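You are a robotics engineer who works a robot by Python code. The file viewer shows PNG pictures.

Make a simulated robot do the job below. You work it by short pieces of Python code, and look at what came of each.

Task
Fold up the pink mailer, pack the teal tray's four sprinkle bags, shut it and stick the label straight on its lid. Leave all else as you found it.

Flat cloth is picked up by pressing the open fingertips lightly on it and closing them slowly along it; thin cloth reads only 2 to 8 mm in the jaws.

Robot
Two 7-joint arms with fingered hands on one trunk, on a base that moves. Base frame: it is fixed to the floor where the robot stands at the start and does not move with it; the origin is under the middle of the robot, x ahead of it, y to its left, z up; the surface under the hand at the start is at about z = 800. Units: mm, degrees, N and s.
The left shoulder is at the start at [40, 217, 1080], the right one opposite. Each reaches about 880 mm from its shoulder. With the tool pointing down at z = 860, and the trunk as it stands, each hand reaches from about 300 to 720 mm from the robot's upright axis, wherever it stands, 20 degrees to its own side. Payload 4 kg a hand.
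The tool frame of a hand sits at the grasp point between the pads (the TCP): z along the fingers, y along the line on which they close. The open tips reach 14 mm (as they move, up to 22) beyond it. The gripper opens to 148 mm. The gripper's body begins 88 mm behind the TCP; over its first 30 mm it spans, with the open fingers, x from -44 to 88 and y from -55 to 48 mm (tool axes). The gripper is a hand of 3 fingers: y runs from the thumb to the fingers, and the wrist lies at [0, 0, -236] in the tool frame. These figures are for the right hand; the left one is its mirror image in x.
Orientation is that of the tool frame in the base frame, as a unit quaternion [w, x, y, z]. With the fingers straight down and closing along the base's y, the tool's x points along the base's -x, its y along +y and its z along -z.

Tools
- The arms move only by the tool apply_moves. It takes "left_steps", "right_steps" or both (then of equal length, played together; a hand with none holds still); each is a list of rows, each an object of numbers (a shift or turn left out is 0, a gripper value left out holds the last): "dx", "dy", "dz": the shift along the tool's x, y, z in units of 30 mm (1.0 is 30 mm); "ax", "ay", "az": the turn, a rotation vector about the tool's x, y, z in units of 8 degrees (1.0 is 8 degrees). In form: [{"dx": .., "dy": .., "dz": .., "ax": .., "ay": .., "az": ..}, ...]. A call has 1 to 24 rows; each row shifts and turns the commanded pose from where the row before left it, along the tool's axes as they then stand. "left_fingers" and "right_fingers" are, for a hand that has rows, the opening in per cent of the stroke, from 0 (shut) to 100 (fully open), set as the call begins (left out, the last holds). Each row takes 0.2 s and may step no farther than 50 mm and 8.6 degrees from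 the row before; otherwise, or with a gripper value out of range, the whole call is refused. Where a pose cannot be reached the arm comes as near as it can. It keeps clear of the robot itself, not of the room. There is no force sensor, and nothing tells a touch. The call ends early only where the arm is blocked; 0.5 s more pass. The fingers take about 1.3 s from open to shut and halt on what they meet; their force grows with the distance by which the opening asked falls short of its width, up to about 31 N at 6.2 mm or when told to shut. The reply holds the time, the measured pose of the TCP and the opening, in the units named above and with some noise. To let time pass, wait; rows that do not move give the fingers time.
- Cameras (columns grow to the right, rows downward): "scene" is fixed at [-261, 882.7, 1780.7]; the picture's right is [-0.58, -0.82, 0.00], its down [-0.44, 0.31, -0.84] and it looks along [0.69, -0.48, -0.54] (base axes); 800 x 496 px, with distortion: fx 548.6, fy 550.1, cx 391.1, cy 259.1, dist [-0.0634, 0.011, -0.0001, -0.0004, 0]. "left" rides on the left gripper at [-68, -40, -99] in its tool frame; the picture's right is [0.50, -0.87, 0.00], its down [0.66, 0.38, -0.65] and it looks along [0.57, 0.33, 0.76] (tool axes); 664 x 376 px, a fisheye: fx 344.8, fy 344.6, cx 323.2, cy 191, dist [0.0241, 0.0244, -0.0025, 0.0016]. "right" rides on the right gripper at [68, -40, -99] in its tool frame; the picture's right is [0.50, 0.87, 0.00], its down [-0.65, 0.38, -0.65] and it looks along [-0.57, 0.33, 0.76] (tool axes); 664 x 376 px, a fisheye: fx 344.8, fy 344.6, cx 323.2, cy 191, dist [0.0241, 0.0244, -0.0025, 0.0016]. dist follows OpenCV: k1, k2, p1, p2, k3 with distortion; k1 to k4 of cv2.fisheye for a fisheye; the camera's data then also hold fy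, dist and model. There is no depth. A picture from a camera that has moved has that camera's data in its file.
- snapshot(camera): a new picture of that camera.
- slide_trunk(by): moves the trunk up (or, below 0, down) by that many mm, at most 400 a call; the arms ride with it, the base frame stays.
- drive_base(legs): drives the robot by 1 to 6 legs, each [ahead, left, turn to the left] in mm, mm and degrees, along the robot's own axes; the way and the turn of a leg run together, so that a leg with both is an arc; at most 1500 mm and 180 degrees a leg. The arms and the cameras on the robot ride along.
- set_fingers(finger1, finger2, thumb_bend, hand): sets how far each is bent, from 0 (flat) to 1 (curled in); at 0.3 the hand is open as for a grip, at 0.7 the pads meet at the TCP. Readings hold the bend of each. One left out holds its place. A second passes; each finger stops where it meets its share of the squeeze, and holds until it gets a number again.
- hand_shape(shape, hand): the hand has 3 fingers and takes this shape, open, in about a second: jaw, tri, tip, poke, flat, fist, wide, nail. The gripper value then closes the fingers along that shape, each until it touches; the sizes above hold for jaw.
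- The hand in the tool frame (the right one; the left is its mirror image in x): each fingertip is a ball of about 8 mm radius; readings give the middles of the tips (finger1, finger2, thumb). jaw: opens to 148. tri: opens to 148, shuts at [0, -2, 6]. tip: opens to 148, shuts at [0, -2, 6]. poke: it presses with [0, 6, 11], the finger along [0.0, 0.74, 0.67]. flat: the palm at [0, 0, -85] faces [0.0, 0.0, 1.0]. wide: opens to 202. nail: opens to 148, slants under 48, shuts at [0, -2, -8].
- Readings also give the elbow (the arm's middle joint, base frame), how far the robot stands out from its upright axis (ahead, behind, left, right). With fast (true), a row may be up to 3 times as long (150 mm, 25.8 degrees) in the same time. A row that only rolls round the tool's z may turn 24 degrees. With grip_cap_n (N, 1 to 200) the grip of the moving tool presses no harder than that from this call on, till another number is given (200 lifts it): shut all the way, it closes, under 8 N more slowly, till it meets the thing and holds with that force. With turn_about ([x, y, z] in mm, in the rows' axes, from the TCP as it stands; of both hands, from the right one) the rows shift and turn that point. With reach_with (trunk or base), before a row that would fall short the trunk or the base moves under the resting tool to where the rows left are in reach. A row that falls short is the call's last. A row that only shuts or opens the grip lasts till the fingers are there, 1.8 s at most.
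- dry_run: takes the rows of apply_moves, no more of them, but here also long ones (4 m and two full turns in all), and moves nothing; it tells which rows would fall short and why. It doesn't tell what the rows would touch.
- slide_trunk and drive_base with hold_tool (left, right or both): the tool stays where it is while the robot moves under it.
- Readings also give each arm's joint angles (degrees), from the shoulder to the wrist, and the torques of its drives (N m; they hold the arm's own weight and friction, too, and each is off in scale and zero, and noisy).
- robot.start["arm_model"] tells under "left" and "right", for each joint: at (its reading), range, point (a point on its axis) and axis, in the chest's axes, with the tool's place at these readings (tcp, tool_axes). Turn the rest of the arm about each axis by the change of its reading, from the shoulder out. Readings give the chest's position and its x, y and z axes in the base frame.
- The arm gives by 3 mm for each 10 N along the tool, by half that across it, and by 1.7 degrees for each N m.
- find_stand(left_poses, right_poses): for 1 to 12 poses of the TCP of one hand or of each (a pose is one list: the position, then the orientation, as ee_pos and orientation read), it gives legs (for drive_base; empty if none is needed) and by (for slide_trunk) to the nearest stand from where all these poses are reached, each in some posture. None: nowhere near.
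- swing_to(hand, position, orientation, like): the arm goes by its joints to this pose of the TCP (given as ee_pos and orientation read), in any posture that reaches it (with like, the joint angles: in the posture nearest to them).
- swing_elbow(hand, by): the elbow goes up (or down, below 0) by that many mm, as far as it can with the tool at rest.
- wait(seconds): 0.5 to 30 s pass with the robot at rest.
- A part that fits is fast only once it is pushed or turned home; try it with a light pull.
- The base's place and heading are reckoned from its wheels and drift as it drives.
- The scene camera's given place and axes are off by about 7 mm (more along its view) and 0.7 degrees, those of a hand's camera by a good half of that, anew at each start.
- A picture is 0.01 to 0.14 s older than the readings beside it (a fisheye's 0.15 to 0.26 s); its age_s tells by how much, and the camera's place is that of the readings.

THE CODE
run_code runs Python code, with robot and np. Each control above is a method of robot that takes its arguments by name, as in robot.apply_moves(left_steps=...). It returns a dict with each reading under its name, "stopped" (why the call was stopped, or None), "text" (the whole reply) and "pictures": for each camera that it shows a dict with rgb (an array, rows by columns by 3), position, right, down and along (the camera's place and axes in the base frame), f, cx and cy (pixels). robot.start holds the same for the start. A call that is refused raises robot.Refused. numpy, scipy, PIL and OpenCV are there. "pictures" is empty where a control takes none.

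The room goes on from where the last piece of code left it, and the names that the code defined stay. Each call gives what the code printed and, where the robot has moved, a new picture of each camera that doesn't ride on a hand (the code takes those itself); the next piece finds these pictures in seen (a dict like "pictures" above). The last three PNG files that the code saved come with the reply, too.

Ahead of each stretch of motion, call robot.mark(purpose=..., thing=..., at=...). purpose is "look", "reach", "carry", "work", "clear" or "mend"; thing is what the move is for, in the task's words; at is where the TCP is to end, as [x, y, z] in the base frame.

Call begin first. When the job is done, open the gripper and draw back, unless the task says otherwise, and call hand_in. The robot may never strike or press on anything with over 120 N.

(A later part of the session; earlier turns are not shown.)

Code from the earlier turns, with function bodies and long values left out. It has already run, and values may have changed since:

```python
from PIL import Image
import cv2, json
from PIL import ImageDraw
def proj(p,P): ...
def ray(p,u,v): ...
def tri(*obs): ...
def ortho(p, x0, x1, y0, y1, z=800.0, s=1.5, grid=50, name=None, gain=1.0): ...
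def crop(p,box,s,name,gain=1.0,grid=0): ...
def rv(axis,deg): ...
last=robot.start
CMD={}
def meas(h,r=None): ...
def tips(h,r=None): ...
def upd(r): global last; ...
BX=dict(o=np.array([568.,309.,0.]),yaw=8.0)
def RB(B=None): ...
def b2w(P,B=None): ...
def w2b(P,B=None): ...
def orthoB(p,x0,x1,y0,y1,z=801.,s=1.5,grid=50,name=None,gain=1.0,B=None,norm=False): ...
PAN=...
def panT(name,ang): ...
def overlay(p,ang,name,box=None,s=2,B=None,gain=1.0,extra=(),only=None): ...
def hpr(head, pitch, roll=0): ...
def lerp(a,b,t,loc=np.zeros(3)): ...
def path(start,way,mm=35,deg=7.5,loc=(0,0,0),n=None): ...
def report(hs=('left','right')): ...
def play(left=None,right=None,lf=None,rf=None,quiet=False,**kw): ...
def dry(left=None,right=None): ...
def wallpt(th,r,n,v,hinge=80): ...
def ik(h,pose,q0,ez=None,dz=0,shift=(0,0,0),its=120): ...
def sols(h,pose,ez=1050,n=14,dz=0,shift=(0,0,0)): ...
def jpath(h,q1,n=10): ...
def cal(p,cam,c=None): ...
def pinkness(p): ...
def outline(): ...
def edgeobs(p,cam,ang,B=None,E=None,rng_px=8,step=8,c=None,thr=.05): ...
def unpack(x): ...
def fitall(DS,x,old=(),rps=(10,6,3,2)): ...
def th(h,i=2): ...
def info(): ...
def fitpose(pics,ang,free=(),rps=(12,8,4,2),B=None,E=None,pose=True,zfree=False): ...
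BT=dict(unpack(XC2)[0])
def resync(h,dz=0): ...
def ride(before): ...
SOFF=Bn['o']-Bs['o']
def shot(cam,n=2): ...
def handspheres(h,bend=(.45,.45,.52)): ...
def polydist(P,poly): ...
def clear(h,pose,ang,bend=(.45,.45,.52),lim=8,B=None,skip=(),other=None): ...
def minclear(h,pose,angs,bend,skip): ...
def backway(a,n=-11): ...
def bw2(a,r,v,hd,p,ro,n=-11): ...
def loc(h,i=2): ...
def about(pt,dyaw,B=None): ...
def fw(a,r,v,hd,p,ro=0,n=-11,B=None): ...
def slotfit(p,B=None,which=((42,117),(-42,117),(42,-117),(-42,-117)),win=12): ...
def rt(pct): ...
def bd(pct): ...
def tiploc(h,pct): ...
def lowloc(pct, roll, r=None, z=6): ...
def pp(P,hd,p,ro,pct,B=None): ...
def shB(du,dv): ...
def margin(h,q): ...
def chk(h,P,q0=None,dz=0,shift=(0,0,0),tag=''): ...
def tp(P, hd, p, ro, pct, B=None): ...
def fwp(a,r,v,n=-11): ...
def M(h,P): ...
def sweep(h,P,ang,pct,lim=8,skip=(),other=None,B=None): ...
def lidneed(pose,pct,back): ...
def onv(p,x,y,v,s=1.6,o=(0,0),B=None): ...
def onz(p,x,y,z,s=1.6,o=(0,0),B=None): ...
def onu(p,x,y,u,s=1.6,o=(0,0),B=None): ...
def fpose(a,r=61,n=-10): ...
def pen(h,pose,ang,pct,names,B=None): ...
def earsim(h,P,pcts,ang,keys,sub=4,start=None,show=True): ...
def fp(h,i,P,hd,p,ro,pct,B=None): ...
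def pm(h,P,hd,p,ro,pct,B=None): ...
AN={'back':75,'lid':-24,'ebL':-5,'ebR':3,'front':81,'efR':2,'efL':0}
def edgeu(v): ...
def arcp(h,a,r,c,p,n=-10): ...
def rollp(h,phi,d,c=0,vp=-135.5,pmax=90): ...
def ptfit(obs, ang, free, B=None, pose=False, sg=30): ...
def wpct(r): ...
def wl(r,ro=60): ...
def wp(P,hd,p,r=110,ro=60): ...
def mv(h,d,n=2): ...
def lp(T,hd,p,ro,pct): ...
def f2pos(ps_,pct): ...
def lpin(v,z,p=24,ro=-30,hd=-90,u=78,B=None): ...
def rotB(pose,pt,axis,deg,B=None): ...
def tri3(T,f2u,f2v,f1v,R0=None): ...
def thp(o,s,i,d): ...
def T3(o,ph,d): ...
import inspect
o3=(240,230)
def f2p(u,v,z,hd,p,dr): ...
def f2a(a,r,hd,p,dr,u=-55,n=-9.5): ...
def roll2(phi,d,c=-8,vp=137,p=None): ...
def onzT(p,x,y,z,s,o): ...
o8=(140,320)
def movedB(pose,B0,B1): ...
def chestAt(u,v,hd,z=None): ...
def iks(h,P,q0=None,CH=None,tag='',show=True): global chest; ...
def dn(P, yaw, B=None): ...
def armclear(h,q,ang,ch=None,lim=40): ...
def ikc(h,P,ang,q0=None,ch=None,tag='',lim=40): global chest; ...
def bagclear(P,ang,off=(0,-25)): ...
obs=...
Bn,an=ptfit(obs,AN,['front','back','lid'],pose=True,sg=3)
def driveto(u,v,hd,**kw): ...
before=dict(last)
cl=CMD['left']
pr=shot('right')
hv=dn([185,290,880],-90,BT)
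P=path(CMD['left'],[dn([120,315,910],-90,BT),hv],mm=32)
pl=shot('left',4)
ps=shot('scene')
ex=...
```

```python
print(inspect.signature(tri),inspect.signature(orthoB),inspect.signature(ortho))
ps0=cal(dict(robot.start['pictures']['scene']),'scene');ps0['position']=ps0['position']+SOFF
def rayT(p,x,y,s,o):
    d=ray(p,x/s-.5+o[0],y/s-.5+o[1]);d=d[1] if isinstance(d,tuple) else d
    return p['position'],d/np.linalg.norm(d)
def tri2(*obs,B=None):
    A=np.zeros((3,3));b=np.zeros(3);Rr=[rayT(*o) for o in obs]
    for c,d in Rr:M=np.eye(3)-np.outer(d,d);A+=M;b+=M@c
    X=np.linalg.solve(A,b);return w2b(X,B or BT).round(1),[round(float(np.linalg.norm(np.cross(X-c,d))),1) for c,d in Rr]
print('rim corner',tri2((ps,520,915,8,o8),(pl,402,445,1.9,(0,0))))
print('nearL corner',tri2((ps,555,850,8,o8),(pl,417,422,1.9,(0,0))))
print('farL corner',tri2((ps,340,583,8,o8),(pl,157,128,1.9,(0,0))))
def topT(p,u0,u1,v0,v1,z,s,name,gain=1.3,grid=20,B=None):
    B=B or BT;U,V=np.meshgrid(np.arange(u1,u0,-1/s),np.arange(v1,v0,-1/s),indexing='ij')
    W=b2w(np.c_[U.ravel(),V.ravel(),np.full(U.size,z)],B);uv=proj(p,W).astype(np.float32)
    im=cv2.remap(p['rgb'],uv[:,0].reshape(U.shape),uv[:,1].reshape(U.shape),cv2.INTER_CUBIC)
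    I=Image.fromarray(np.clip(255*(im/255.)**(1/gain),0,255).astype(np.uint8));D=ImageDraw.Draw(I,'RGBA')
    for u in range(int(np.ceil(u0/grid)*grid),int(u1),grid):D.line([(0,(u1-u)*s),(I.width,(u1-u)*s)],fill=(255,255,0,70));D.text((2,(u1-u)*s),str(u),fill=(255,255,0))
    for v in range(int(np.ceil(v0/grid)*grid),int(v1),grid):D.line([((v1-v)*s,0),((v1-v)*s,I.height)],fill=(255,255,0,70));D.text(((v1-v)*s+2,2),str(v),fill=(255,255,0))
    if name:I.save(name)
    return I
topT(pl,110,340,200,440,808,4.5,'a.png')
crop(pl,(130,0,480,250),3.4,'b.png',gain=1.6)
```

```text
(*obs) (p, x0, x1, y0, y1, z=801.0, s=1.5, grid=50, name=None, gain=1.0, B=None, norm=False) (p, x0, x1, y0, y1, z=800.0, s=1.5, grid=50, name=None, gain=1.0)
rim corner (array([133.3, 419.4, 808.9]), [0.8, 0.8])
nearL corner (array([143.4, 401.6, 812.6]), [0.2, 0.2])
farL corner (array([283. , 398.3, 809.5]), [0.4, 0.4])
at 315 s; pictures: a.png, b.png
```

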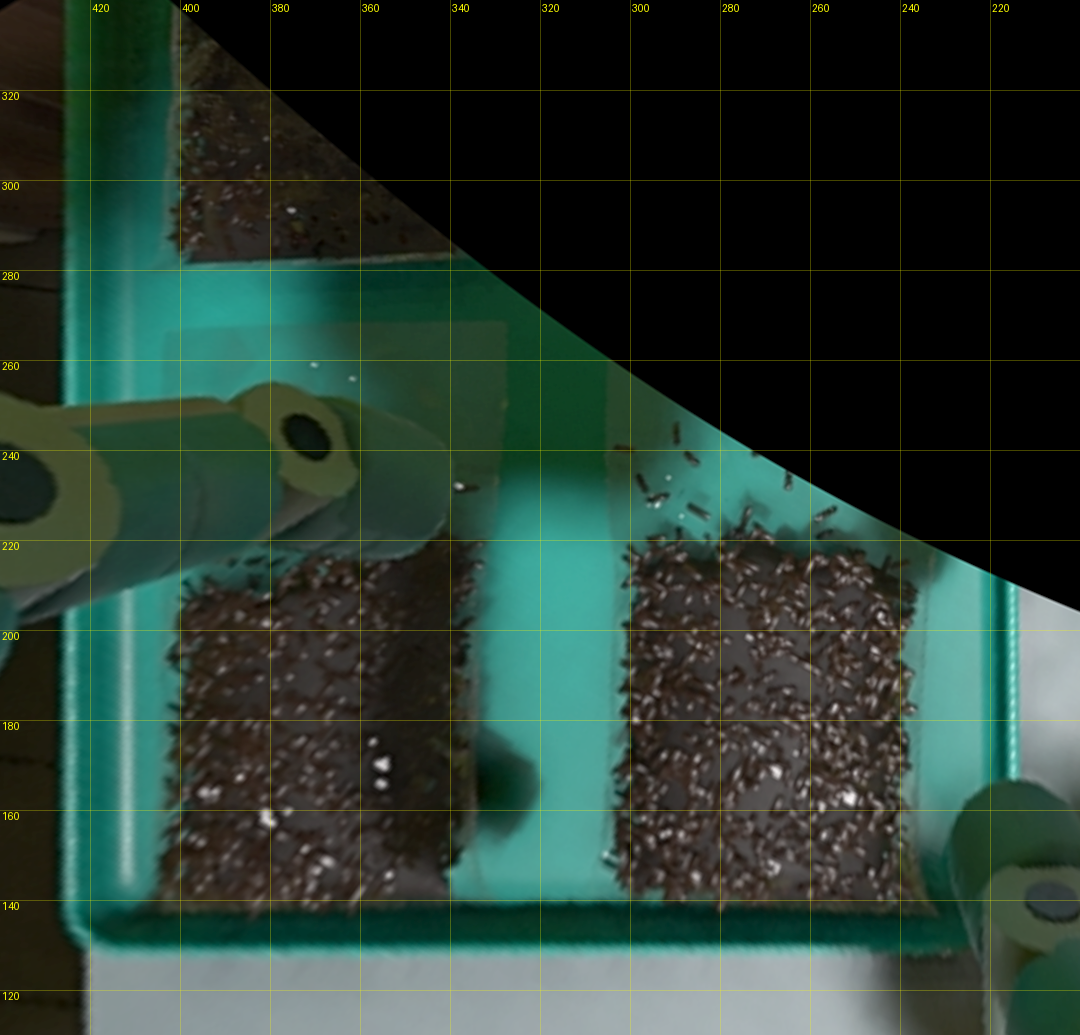

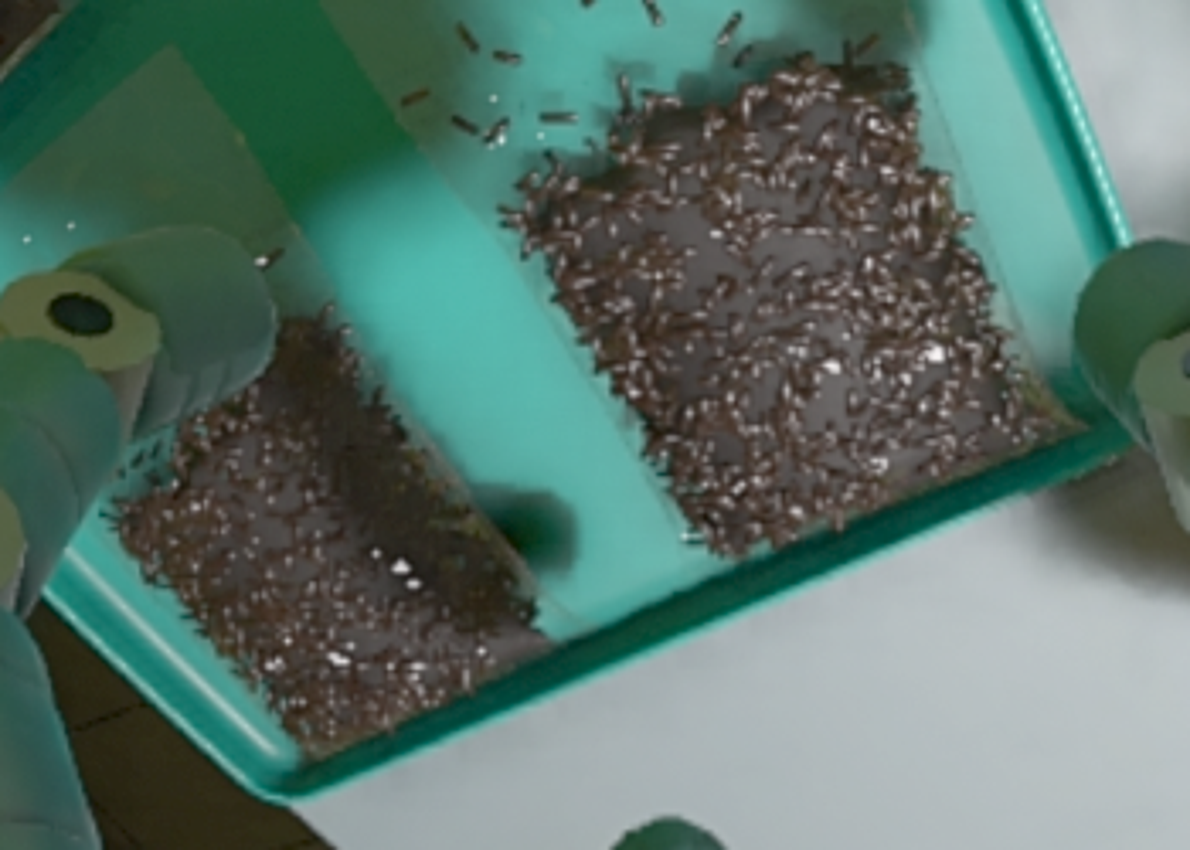

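```python
src='''
def bendr(r): return float(.7-(r-8)/185)
def bagclear(P,ang,off=(0,-30),lim=25):
    out={}
    g=np.array([[a,b] for a in (-41,0,35,62,89) for b in (-37,0,37)],float)
    for i,p in enumerate(P):
        Rb=p[1]@(RB(BT)@hpr(-90,90,180)).T@RB(BT)
        Ww=p[0]+np.c_[g+off,np.full(len(g),-7.)]@Rb.T;W=w2b(Ww)-[0,0,BX['z']];rr=np.where(np.abs(g[:,1])<1,10,3)*(g[:,0]<40)*(g[:,0]>-40)+1
        for n in ('lid','wL','sL','iL','iR','front','back'):
            R,t=panT(n,ang);Lc=(W-t)@R;d=(np.hypot(polydist(Lc[:,:2],PAN[n][3]),Lc[:,2])-rr).min()
            if d<lim and (n not in out or d<out[n][0]):out[n]=(round(d),i)
    return out
def sweepb(h,P,ang,bend,lim=15,B=None):
    out={}
    for i,p in enumerate(P):
        for k,v in clear(h,p,ang,bend,lim=lim).items():
            if not k.endswith('tray') and (k not in out or v<out[k][0]):out[k]=(v,i)
    return out
def smooth(W,it=2):
    # Chaikin corner cutting on poses, ends kept
    for _ in range(it):
        O=[W[0]]
        for i,(a,b) in enumerate(zip(W[:-1],W[1:])):
            if i>0:O.append(lerp(a,b,.25))
            if i<len(W)-2:O.append(lerp(a,b,.75))
        W=O+[W[-1]]
    return W
'''
open('lib8.py','a').write(src);exec(src)
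PRE=(bendr(38),bendr(38),bendr(71))
def carry(g,c,zend,u=-24):
    gp=w2b(g[0],BT)
    W=[g,dn([gp[0],gp[1],890],-90,BT),dn([110,335,910],-70,BT),dn([-5,325,920],-45,BT),dn([-72,225,925],-50,BT),dn([u-6,min(c+60,100),922],-85),dn([u,c,912],-90),dn([u,c,880],-90)]
    W=smooth(W);return path(W[0],W[1:],mm=30,deg=7)+path(W[-1],[dn([u,c,zend],-90)],mm=18)
g=dn([180,299.5,819],-90,BT)
for c in (-24,72):
    P=carry(g,c,820);ikc('left',P,AN);print(bagclear(P,AN),sweepb('left',P[2:],AN,PRE,12))
```

```text
left 24 worst 0.0 marg 5 q4 92..139 [  86.   19. -109.  100. -122.   84.   11.] elb [  99.  207. 1153.] {}
{'wL': (0, 12), 'lid': (6, 13), 'iR': (22, 23), 'front': (14, 23), 'back': (15, 23)} {'f21~front': (-4, 21), 'f22~front': (3, 21), 'th2~sR': (12, 18), 'th2~iR': (11, 18), 'f12~floor': (9, 21), 'f1T~floor': (4, 21), 'f22~floor': (9, 21), 'f2T~floor': (4, 21), 'th2~floor': (9, 21), 'thT~floor': (4, 21), 'f20~front': (6, 21), 'f12~table': (11, 21), 'f1T~table': (7, 21), 'f22~table': (11, 21), 'f2T~table': (7, 21), 'th2~table': (12, 21), 'thT~table': (7, 21)}
 left 23 worst 0.0 marg 4 q4 92..140 [  85.   32. -111.  119. -131.   85.   17.] elb [ 128.  286. 1150.] {}
{'wL': (-1, 12), 'lid': (14, 14), 'front': (14, 22), 'back': (15, 22)} {'f21~front': (-4, 20), 'f22~front': (3, 20), 'f12~sL': (10, 17), 'f22~sL': (10, 17), 'f12~iL': (9, 18), 'f22~iL': (9, 18), 'f21~efL': (7, 20), 'f11~ebL': (7, 20), 'f11~sL': (5, 19), 'f21~sL': (5, 19), 'f11~iL': (4, 20), 'f21~iL': (4, 20), 'f12~floor': (9, 20), 'f1T~floor': (4, 20), 'f22~floor': (9, 20), 'f2T~floor': (4, 20), 'th2~floor': (9, 20), 'thT~floor': (4, 20), 'f20~front': (4, 20), 'f11~oL': (12, 20), 'f21~oL': (12, 20), 'f10~sL': (8, 20), 'f20~sL': (8, 20), 'f10~iL': (8, 20), 'f20~iL': (8, 20), 'f12~table': (11, 20), 'f1T~table': (7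, 20), 'f22~table': (11, 20), 'f2T~table': (7, 20), 'th2~table': (12, 20), 'thT~table': (7, 20)}
at 315 s; pictures: none, as the robot has not moved
```

```python
def bagclear(P,ang,off=(0,-30),lim=25):
    out={}
    g=np.array([[a,b] for a in (-50,-25,0,25,52,80) for b in (-37,0,37)],float)
    for i,p in enumerate(P):
        Rb=p[1]@(RB(BT)@hpr(-90,90,180)).T@RB(BT)
        Ww=p[0]+np.c_[g+off,np.full(len(g),-7.)]@Rb.T;W=w2b(Ww)-[0,0,BX['z']];rr=np.where(np.abs(g[:,1])<1,10,3)*(g[:,0]<40)*(g[:,0]>-40)+1
        for n in ('lid','wL','sL','iL','iR','front','back'):
            R,t=panT(n,ang);Lc=(W-t)@R;d=(np.hypot(polydist(Lc[:,:2],PAN[n][3]),Lc[:,2])-rr).min()
            if d<lim and (n not in out or d<out[n][0]):out[n]=(round(d),i)
    return out
def carryW(g,c,u=-13):
    gp=w2b(g[0],BT)
    W=[g,dn([gp[0],gp[1],885],-90,BT),dn([110,max(340,gp[1]),908],-65,BT),dn([-15,335,912],-30,BT),dn([-85,225,915],-35,BT),dn([u-14,min(c+55,95),918],-78),dn([u,c,912],-90),dn([u,c,885],-90)]
    return smooth(W)
def carry(g,c,zend,u=-13):
    W=carryW(g,c,u);return path(W[0],W[1:],mm=30,deg=7)+path(W[-1],[dn([u,c,zend],-90)],mm=18)
g=dn([189,299.5,819],-90,BT)
for c in (-24,72):
    P=carry(g,c,820);ikc('left',P,AN);print(bagclear(P,AN),{k:v for k,v in sweepb('left',P[2:],AN,PRE,9).items() if 'floor' not in k and 'table' not in k})
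```

```text
left 27 worst 0.0 marg 2 q4 89..142 [  85.   20. -109.   99. -122.   84.    8.] elb [ 102.  212. 1152.] {}
{'wL': (14, 15), 'sL': (23, 14), 'iL': (24, 14), 'lid': (17, 16), 'iR': (22, 26), 'front': (16, 26), 'back': (13, 26)} {'f21~front': (7, 24)}
 left 26 worst 0.0 marg 2 q4 89..142 [  85.   33. -110.  118. -130.   85.   15.] elb [ 130.  293. 1150.] {}
{'wL': (15, 14), 'sL': (24, 14), 'iL': (24, 14), 'lid': (17, 21), 'front': (16, 25), 'back': (13, 25)} {'f11~sL': (5, 22), 'f21~sL': (5, 22), 'f11~iL': (4, 23), 'f21~iL': (4, 23), 'f21~front': (7, 23), 'f21~efL': (7, 23), 'f11~ebL': (7, 23), 'f10~sL': (8, 23), 'f20~sL': (8, 23), 'f10~iL': (8, 23), 'f20~iL': (8, 23)}
at 315 s; pictures: none, as the robot has not moved
```

```python
CMD['left']=(CMD['left'][0]+RB()@np.array([1.2,-1.3,-2.3]),CMD['left'][1])
robot.mark(purpose='reach',thing='first sprinkle bag',at=[float(x) for x in g[0]])
upd(robot.set_fingers(finger1=PRE[0],finger2=PRE[1],thumb_bend=PRE[2],hand='left'));print(last['left_fingertips'])
P=path(CMD['left'],[dn([189,298,835],-90,BT)],n=3)
play(left=P,grip_cap_n=10);print(w2b(tips('left'),BT).round(1),last['left_fingertips'])
pl2=shot('left',3)
ex=[b2w([u,v,812],BT) for u,v in ((143.4,401.6),(180,236),(180,303),(180,333))]+[b2w([133.3,419.4,809],BT)]+[t*[1,1,0]+[0,0,811] for t in tips('left')]
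overlay(pl2,AN,'b.png',None,1.9,gain=1.4,extra=ex);topT(pl2,110,340,200,440,810,4.5,'a.png')
```

```text
[[-34.2, 19.7, 6.4], [34.2, 19.2, 6.0], [0.2, -74.3, 6.1]]
left tcp_b [252.1 247.9 835.3] err [ 0.9 -1.1  0.3] rot 0.3 q [62.7, 63.1, -71.8, 89.5, -133.1, 100.5, -53.9] open 88.2
[[224.  316.8 828.9]
 [155.6 316.  829.4]
 [189.8 219.4 830. ]] [[-34.2, 19.7, 6.4], [34.2, 19.2, 6.0], [0.4, -77.5, 5.0]]
at 317 s; pictures: scene, b.png, a.png
```

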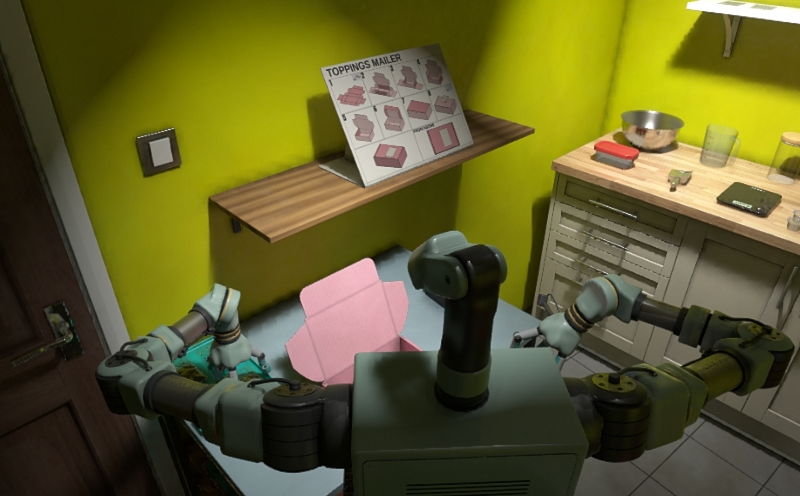

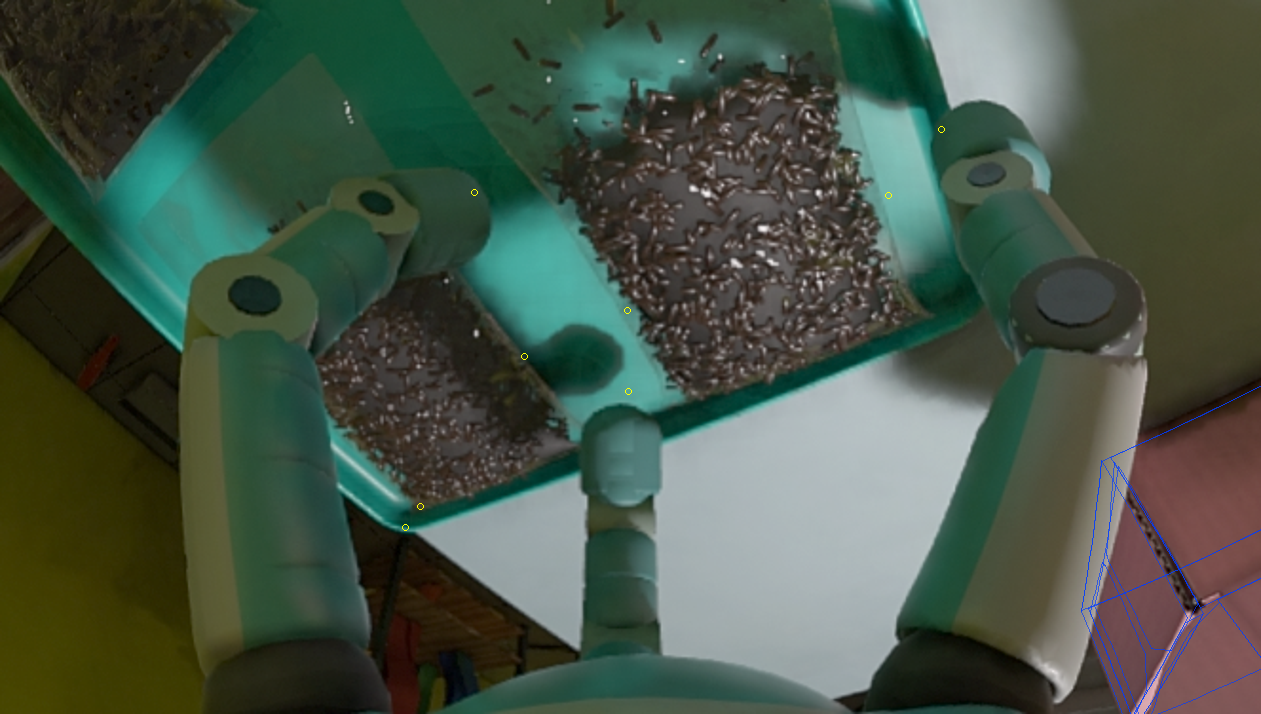

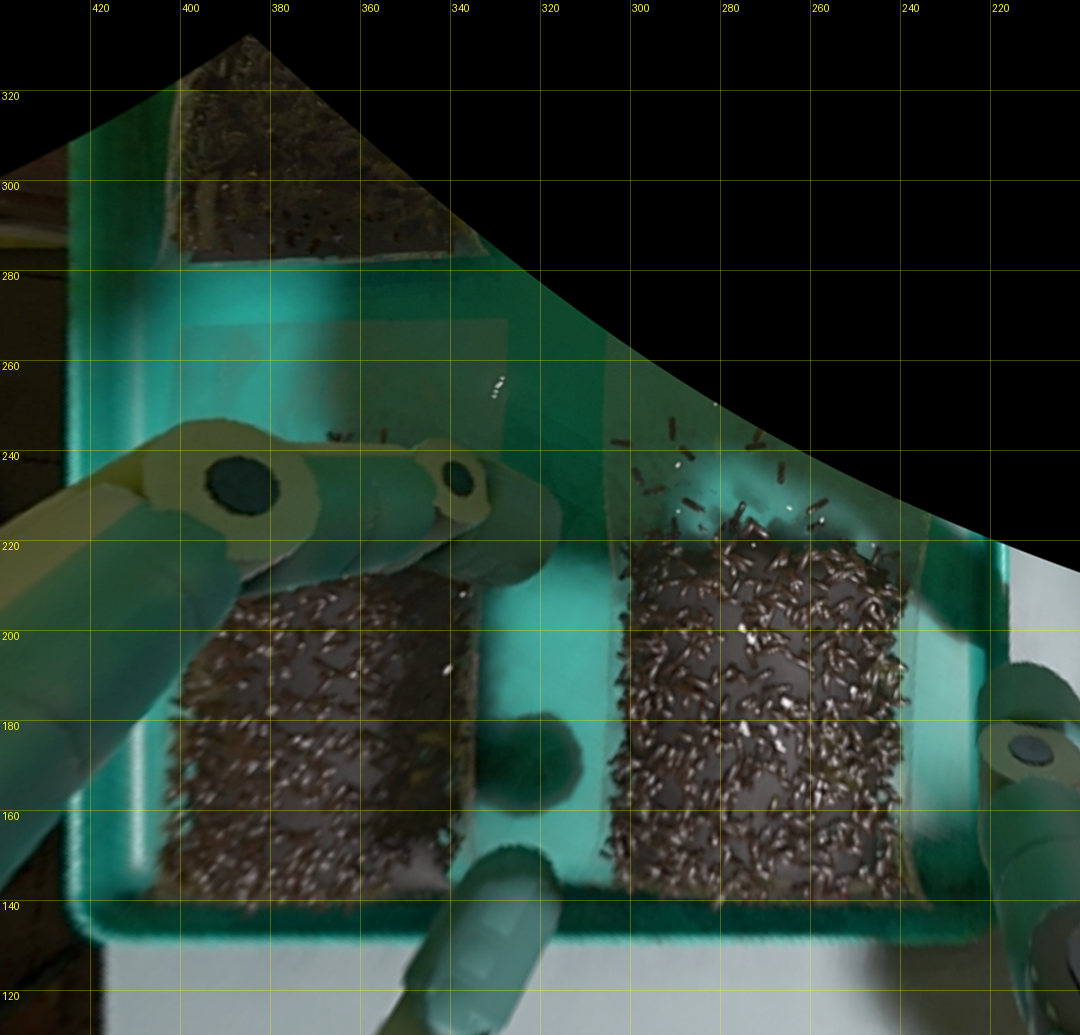

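```python
upd(robot.set_fingers(thumb_bend=0.38,hand='left'));print(last['left_fingertips'],last['left_bend'])
ty=last['left_fingertips'][2][1]
tv=229.5-ty+1.0
g=dn([188,tv,818.5],-90,BT);P=path(CMD['left'],[dn([188,tv-.5,827],-90,BT),g],n=3)
play(left=P);print(w2b(tips('left'),BT).round(1),last['left_fingertips'])
pl2=shot('left',3);crop(pl2,(0,0,664,376),1.9,'b.png',gain=1.4)
```

```text
[[-34.2, 19.7, 6.4], [34.2, 19.2, 6.0], [-0.3, -71.3, 6.2]] [0.53, 0.53, 0.39]
left tcp_b [251.5 252.9 819.3] err [1.3 0.1 0.8] rot 0.3 q [60.5, 63.1, -71.6, 89.0, -132.9, 98.0, -53.1] open 83.2
[[223.1 321.  813.4]
 [155.  320.9 813.4]
 [189.2 228.9 814.1]] [[-33.9, 19.0, 5.9], [34.2, 19.2, 6.0], [0.4, -73.0, 4.9]]
at 320 s; pictures: scene, b.png
```

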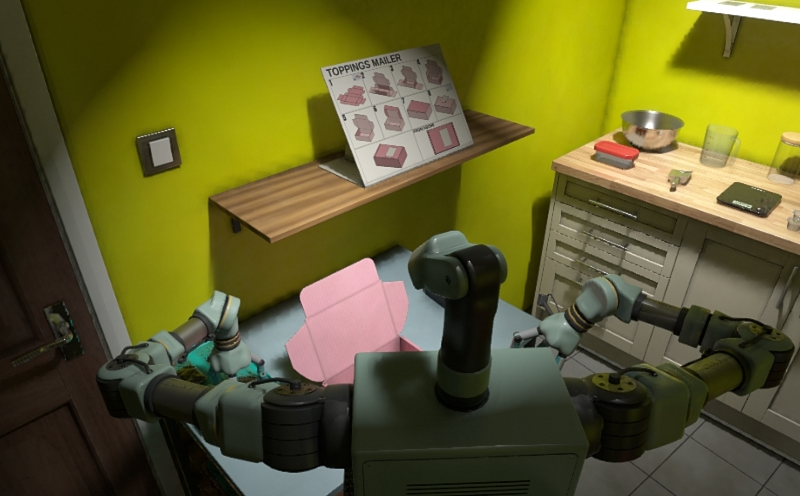

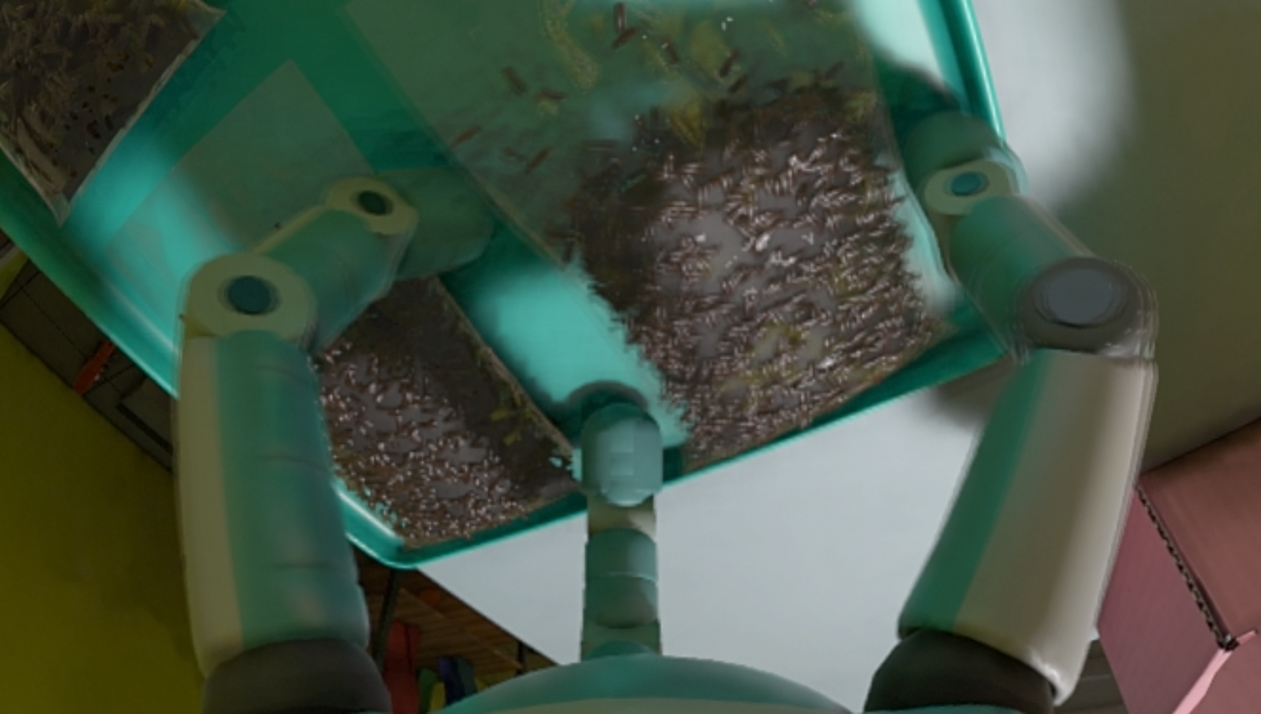

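```python
pl2=shot('left',2);crop(pl2,(0,0,664,376),1.9,'b.png',gain=1.6);topT(pl2,110,340,200,440,810,4.5,'a.png',gain=1.6)
```

```text
at 320 s; pictures: b.png, a.png
```

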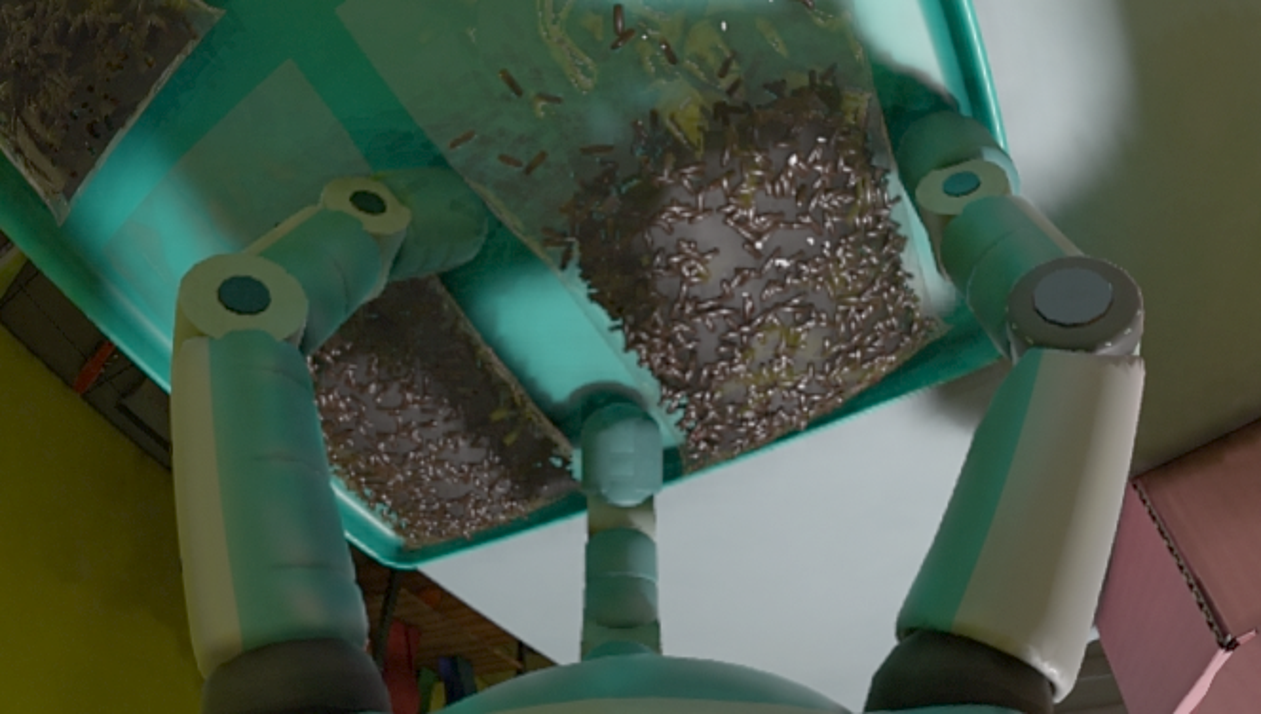

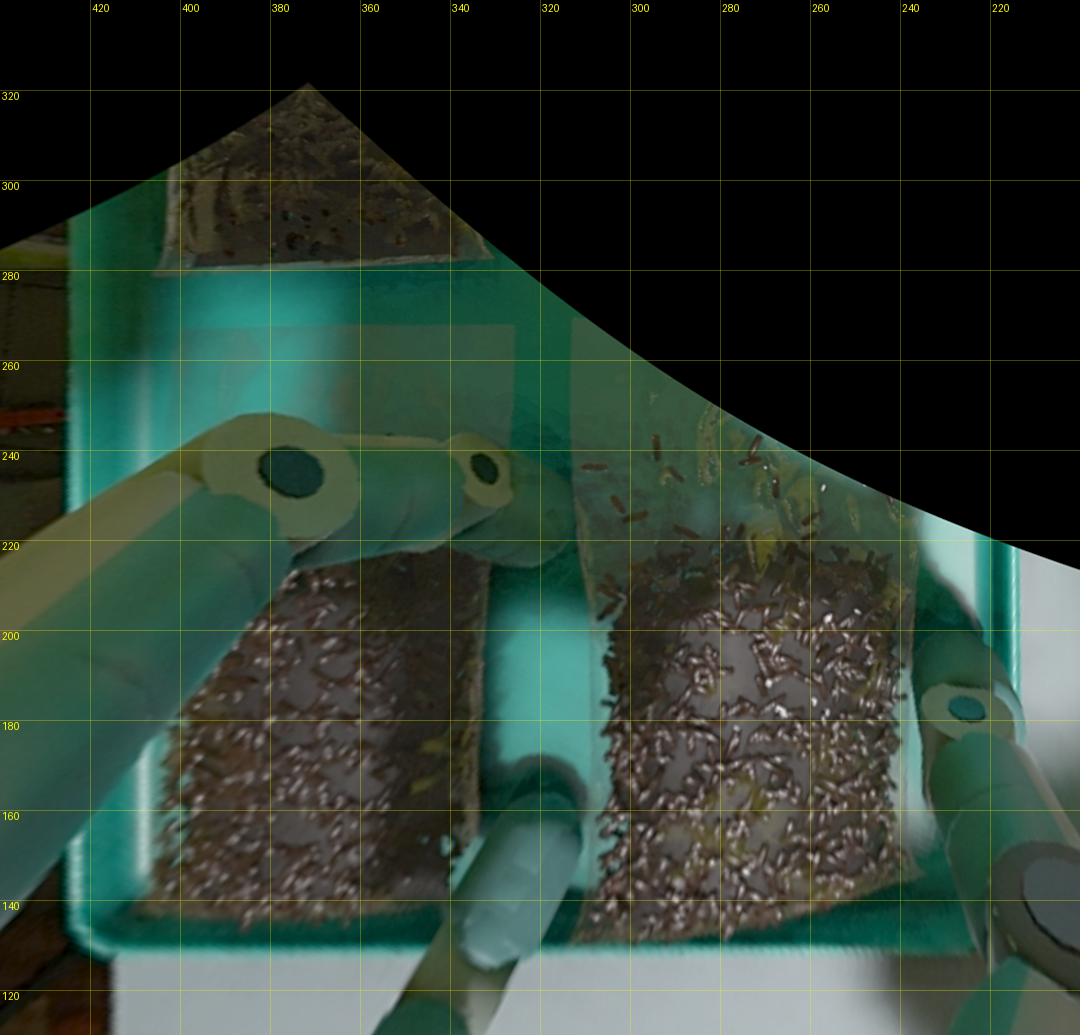

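```python
a=mv('left',[0,6,-0.5],2);b=path(a[-1],[(a[-1][0]+RB()@np.array([0,-6,-1.]),a[-1][1])],n=2)
robot.mark(purpose='mend',thing='first sprinkle bag, tipped by the thumb',at=[float(x) for x in b[-1][0]])
play(left=a+[a[-1]]+b+[b[-1]]);print(w2b(tips('left'),BT).round(1),last['left_fingertips'])
shot('left',1);pl2=shot('left',2);crop(pl2,(0,0,664,376),1.9,'b.png',gain=1.6);topT(pl2,110,340,200,440,810,4.5,'a.png',gain=1.6)
```

```text
left tcp_b [251.  253.1 819.1] err [0.8 0.2 2.1] rot 0.3 q [60.5, 63.1, -71.7, 89.1, -133.0, 98.0, -52.9] open 82.2
[[223.9 321.2 813.2]
 [154.6 321.1 813.2]
 [189.2 230.3 812.9]] [[-35.1, 19.0, 6.0], [34.2, 19.2, 6.0], [-0.1, -71.7, 5.9]]
at 322 s; pictures: scene, b.png, a.png
```

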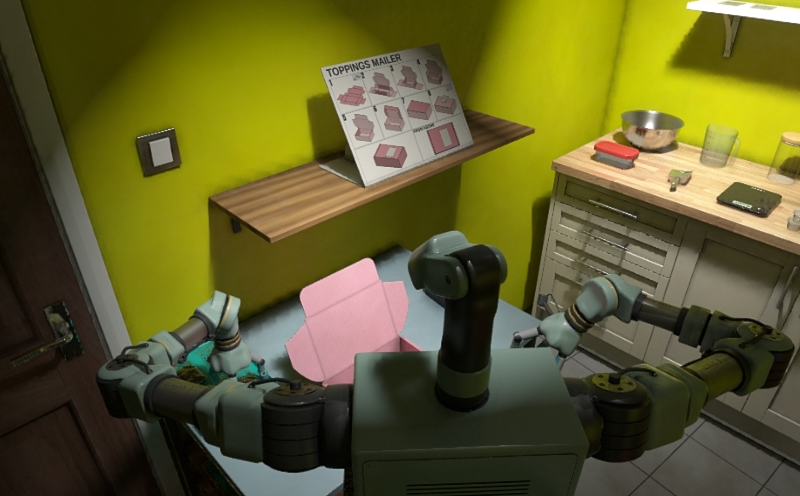

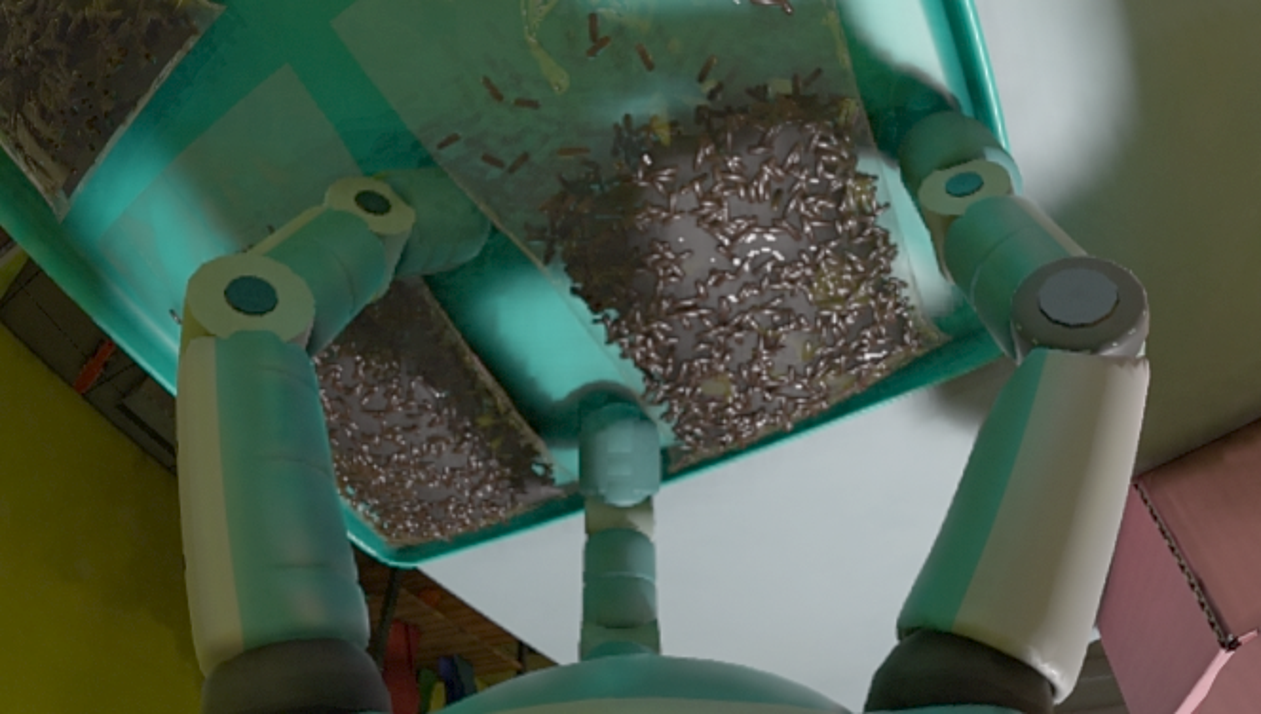

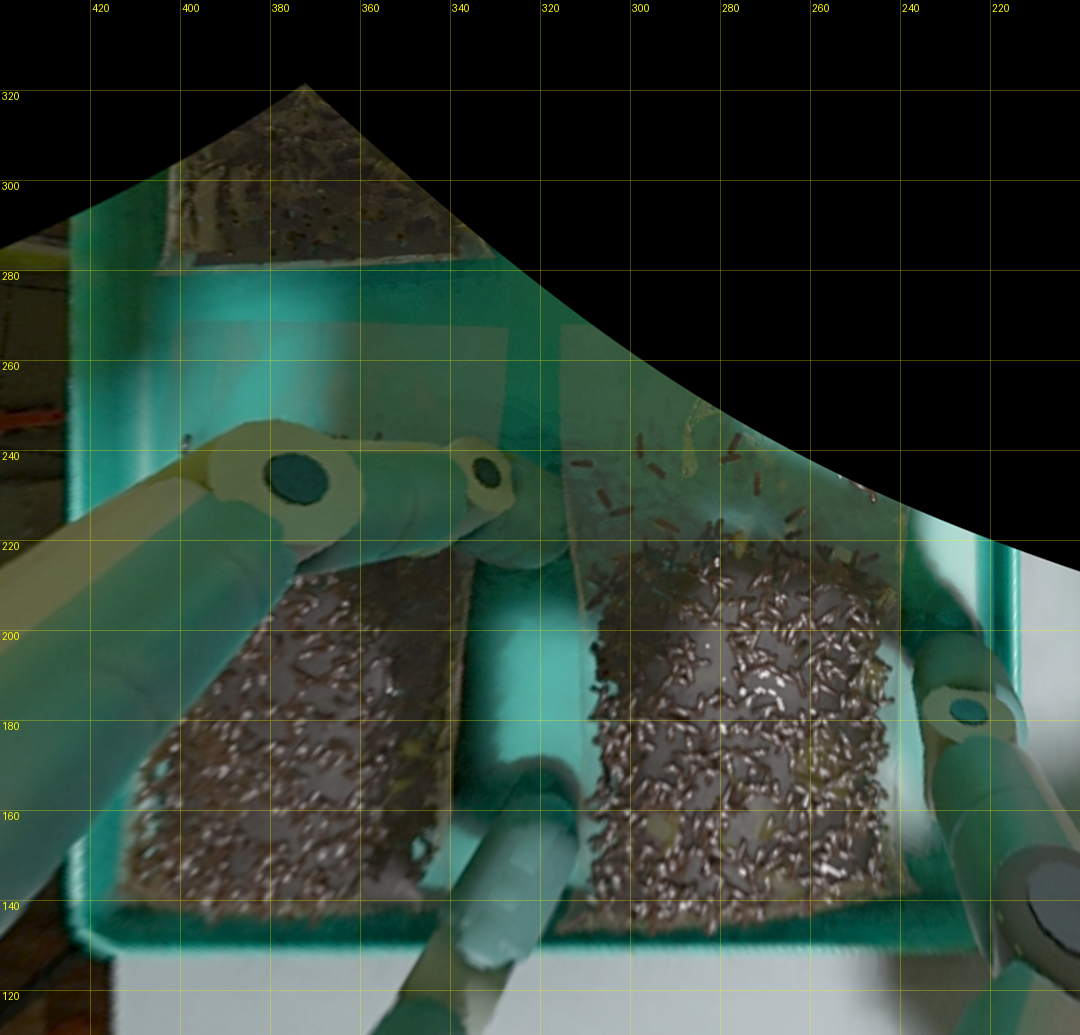

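```python
robot.mark(purpose='carry',thing='first sprinkle bag',at=[float(x) for x in dn([-13,-24,820],-90)[0]])
upd(robot.set_fingers(finger1=0.68,finger2=0.68,thumb_bend=0.6,hand='left'));print(last['left_fingertips'],last['left_opening'])
P=mv('left',[0,0,40],3);play(left=P);print(last['left_fingertips'],last['left_opening'])
shot('left',1);pl2=shot('left',2);crop(pl2,(0,0,664,376),1.9,'b.png',gain=1.6)
ps=shot('scene');crop(ps,(140,290,320,445),6,'a.png',gain=1.5)
```

```text
[[-31.6, 19.6, 8.5], [31.4, 20.0, 8.2], [0.6, -51.5, 7.4]] 62.1
left tcp_b [250.6 253.7 858.8] err [0.4 0.9 1.8] rot 0.3 q [65.1, 64.9, -71.9, 91.7, -132.8, 103.2, -54.7] open 44.8
[[-32.3, 11.7, 9.7], [29.6, 16.6, 7.9], [0.0, -38.4, 7.1]] 44.8
at 324 s; pictures: scene, b.png, a.png
```

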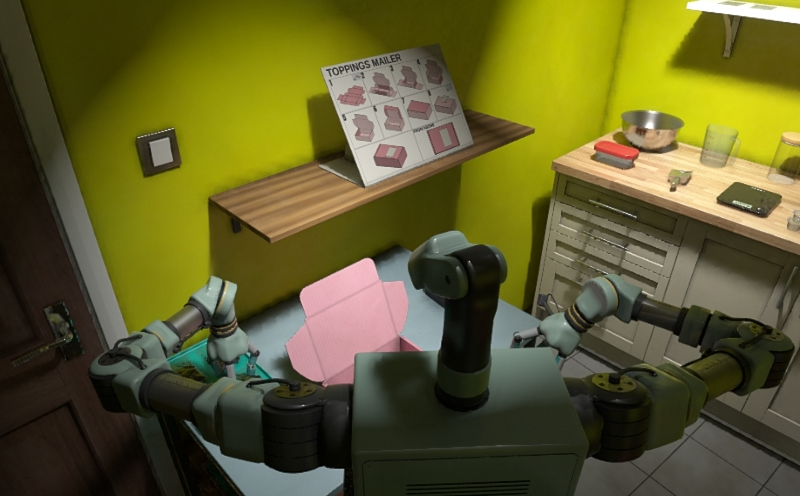

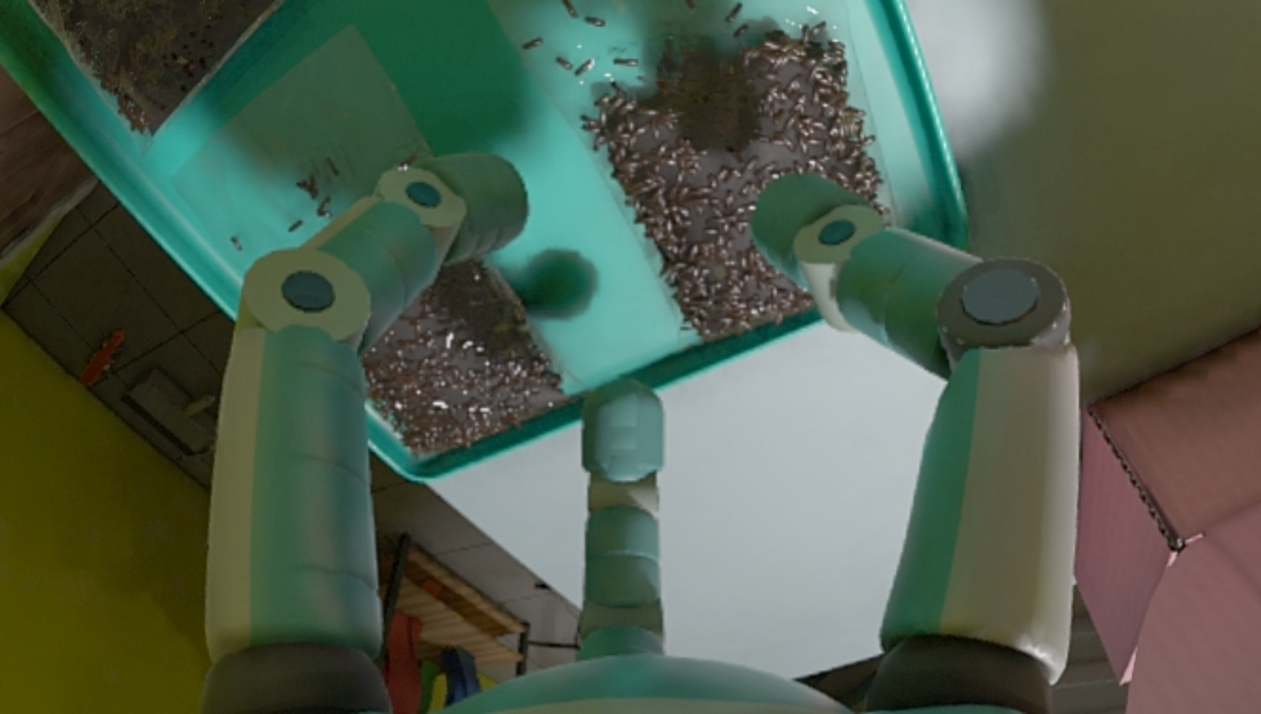

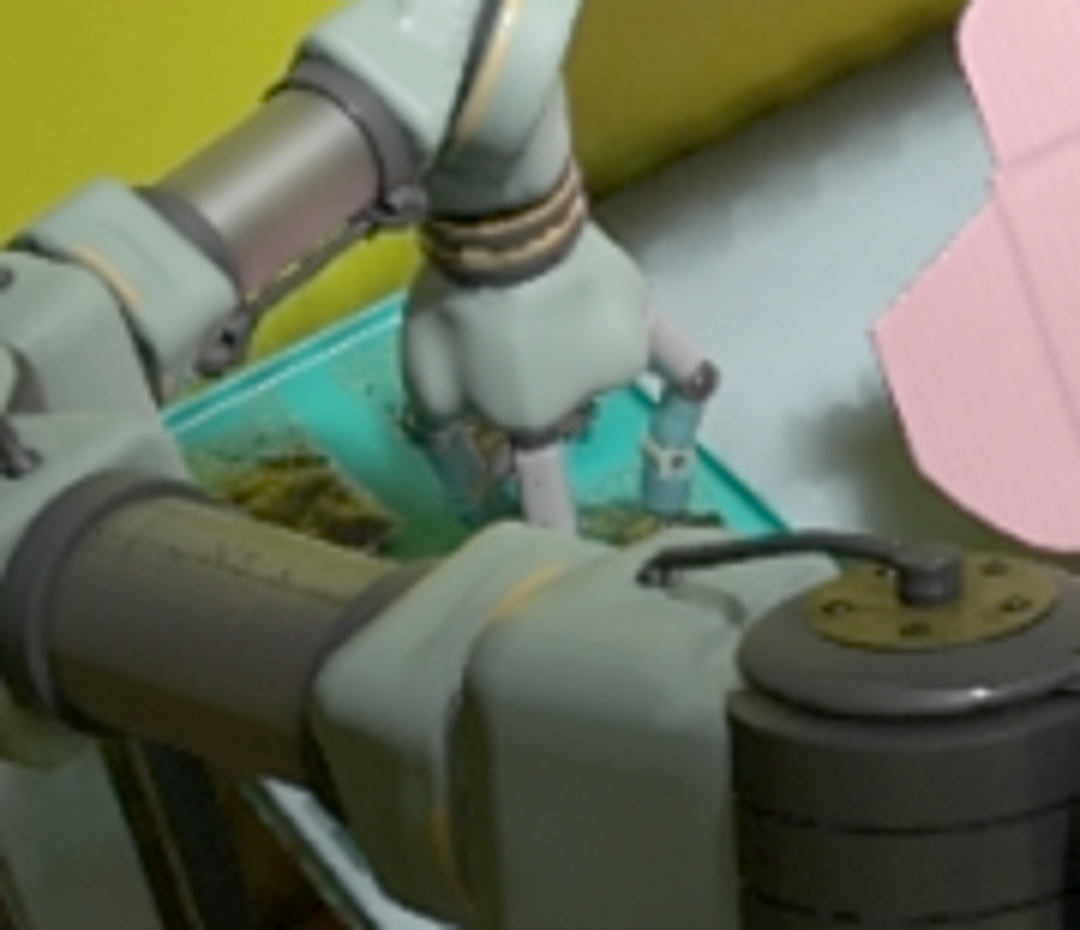

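```python
pl3=shot('left',3);topT(pl3,110,340,200,440,812,4.5,'a.png',gain=1.6)
crop(pl3,(230,0,520,200),4,'b.png',gain=1.5);crop(pl,(200,0,490,200),4,'c.png',gain=1.5)
```

```text
at 324 s; pictures: a.png, b.png, c.png
```

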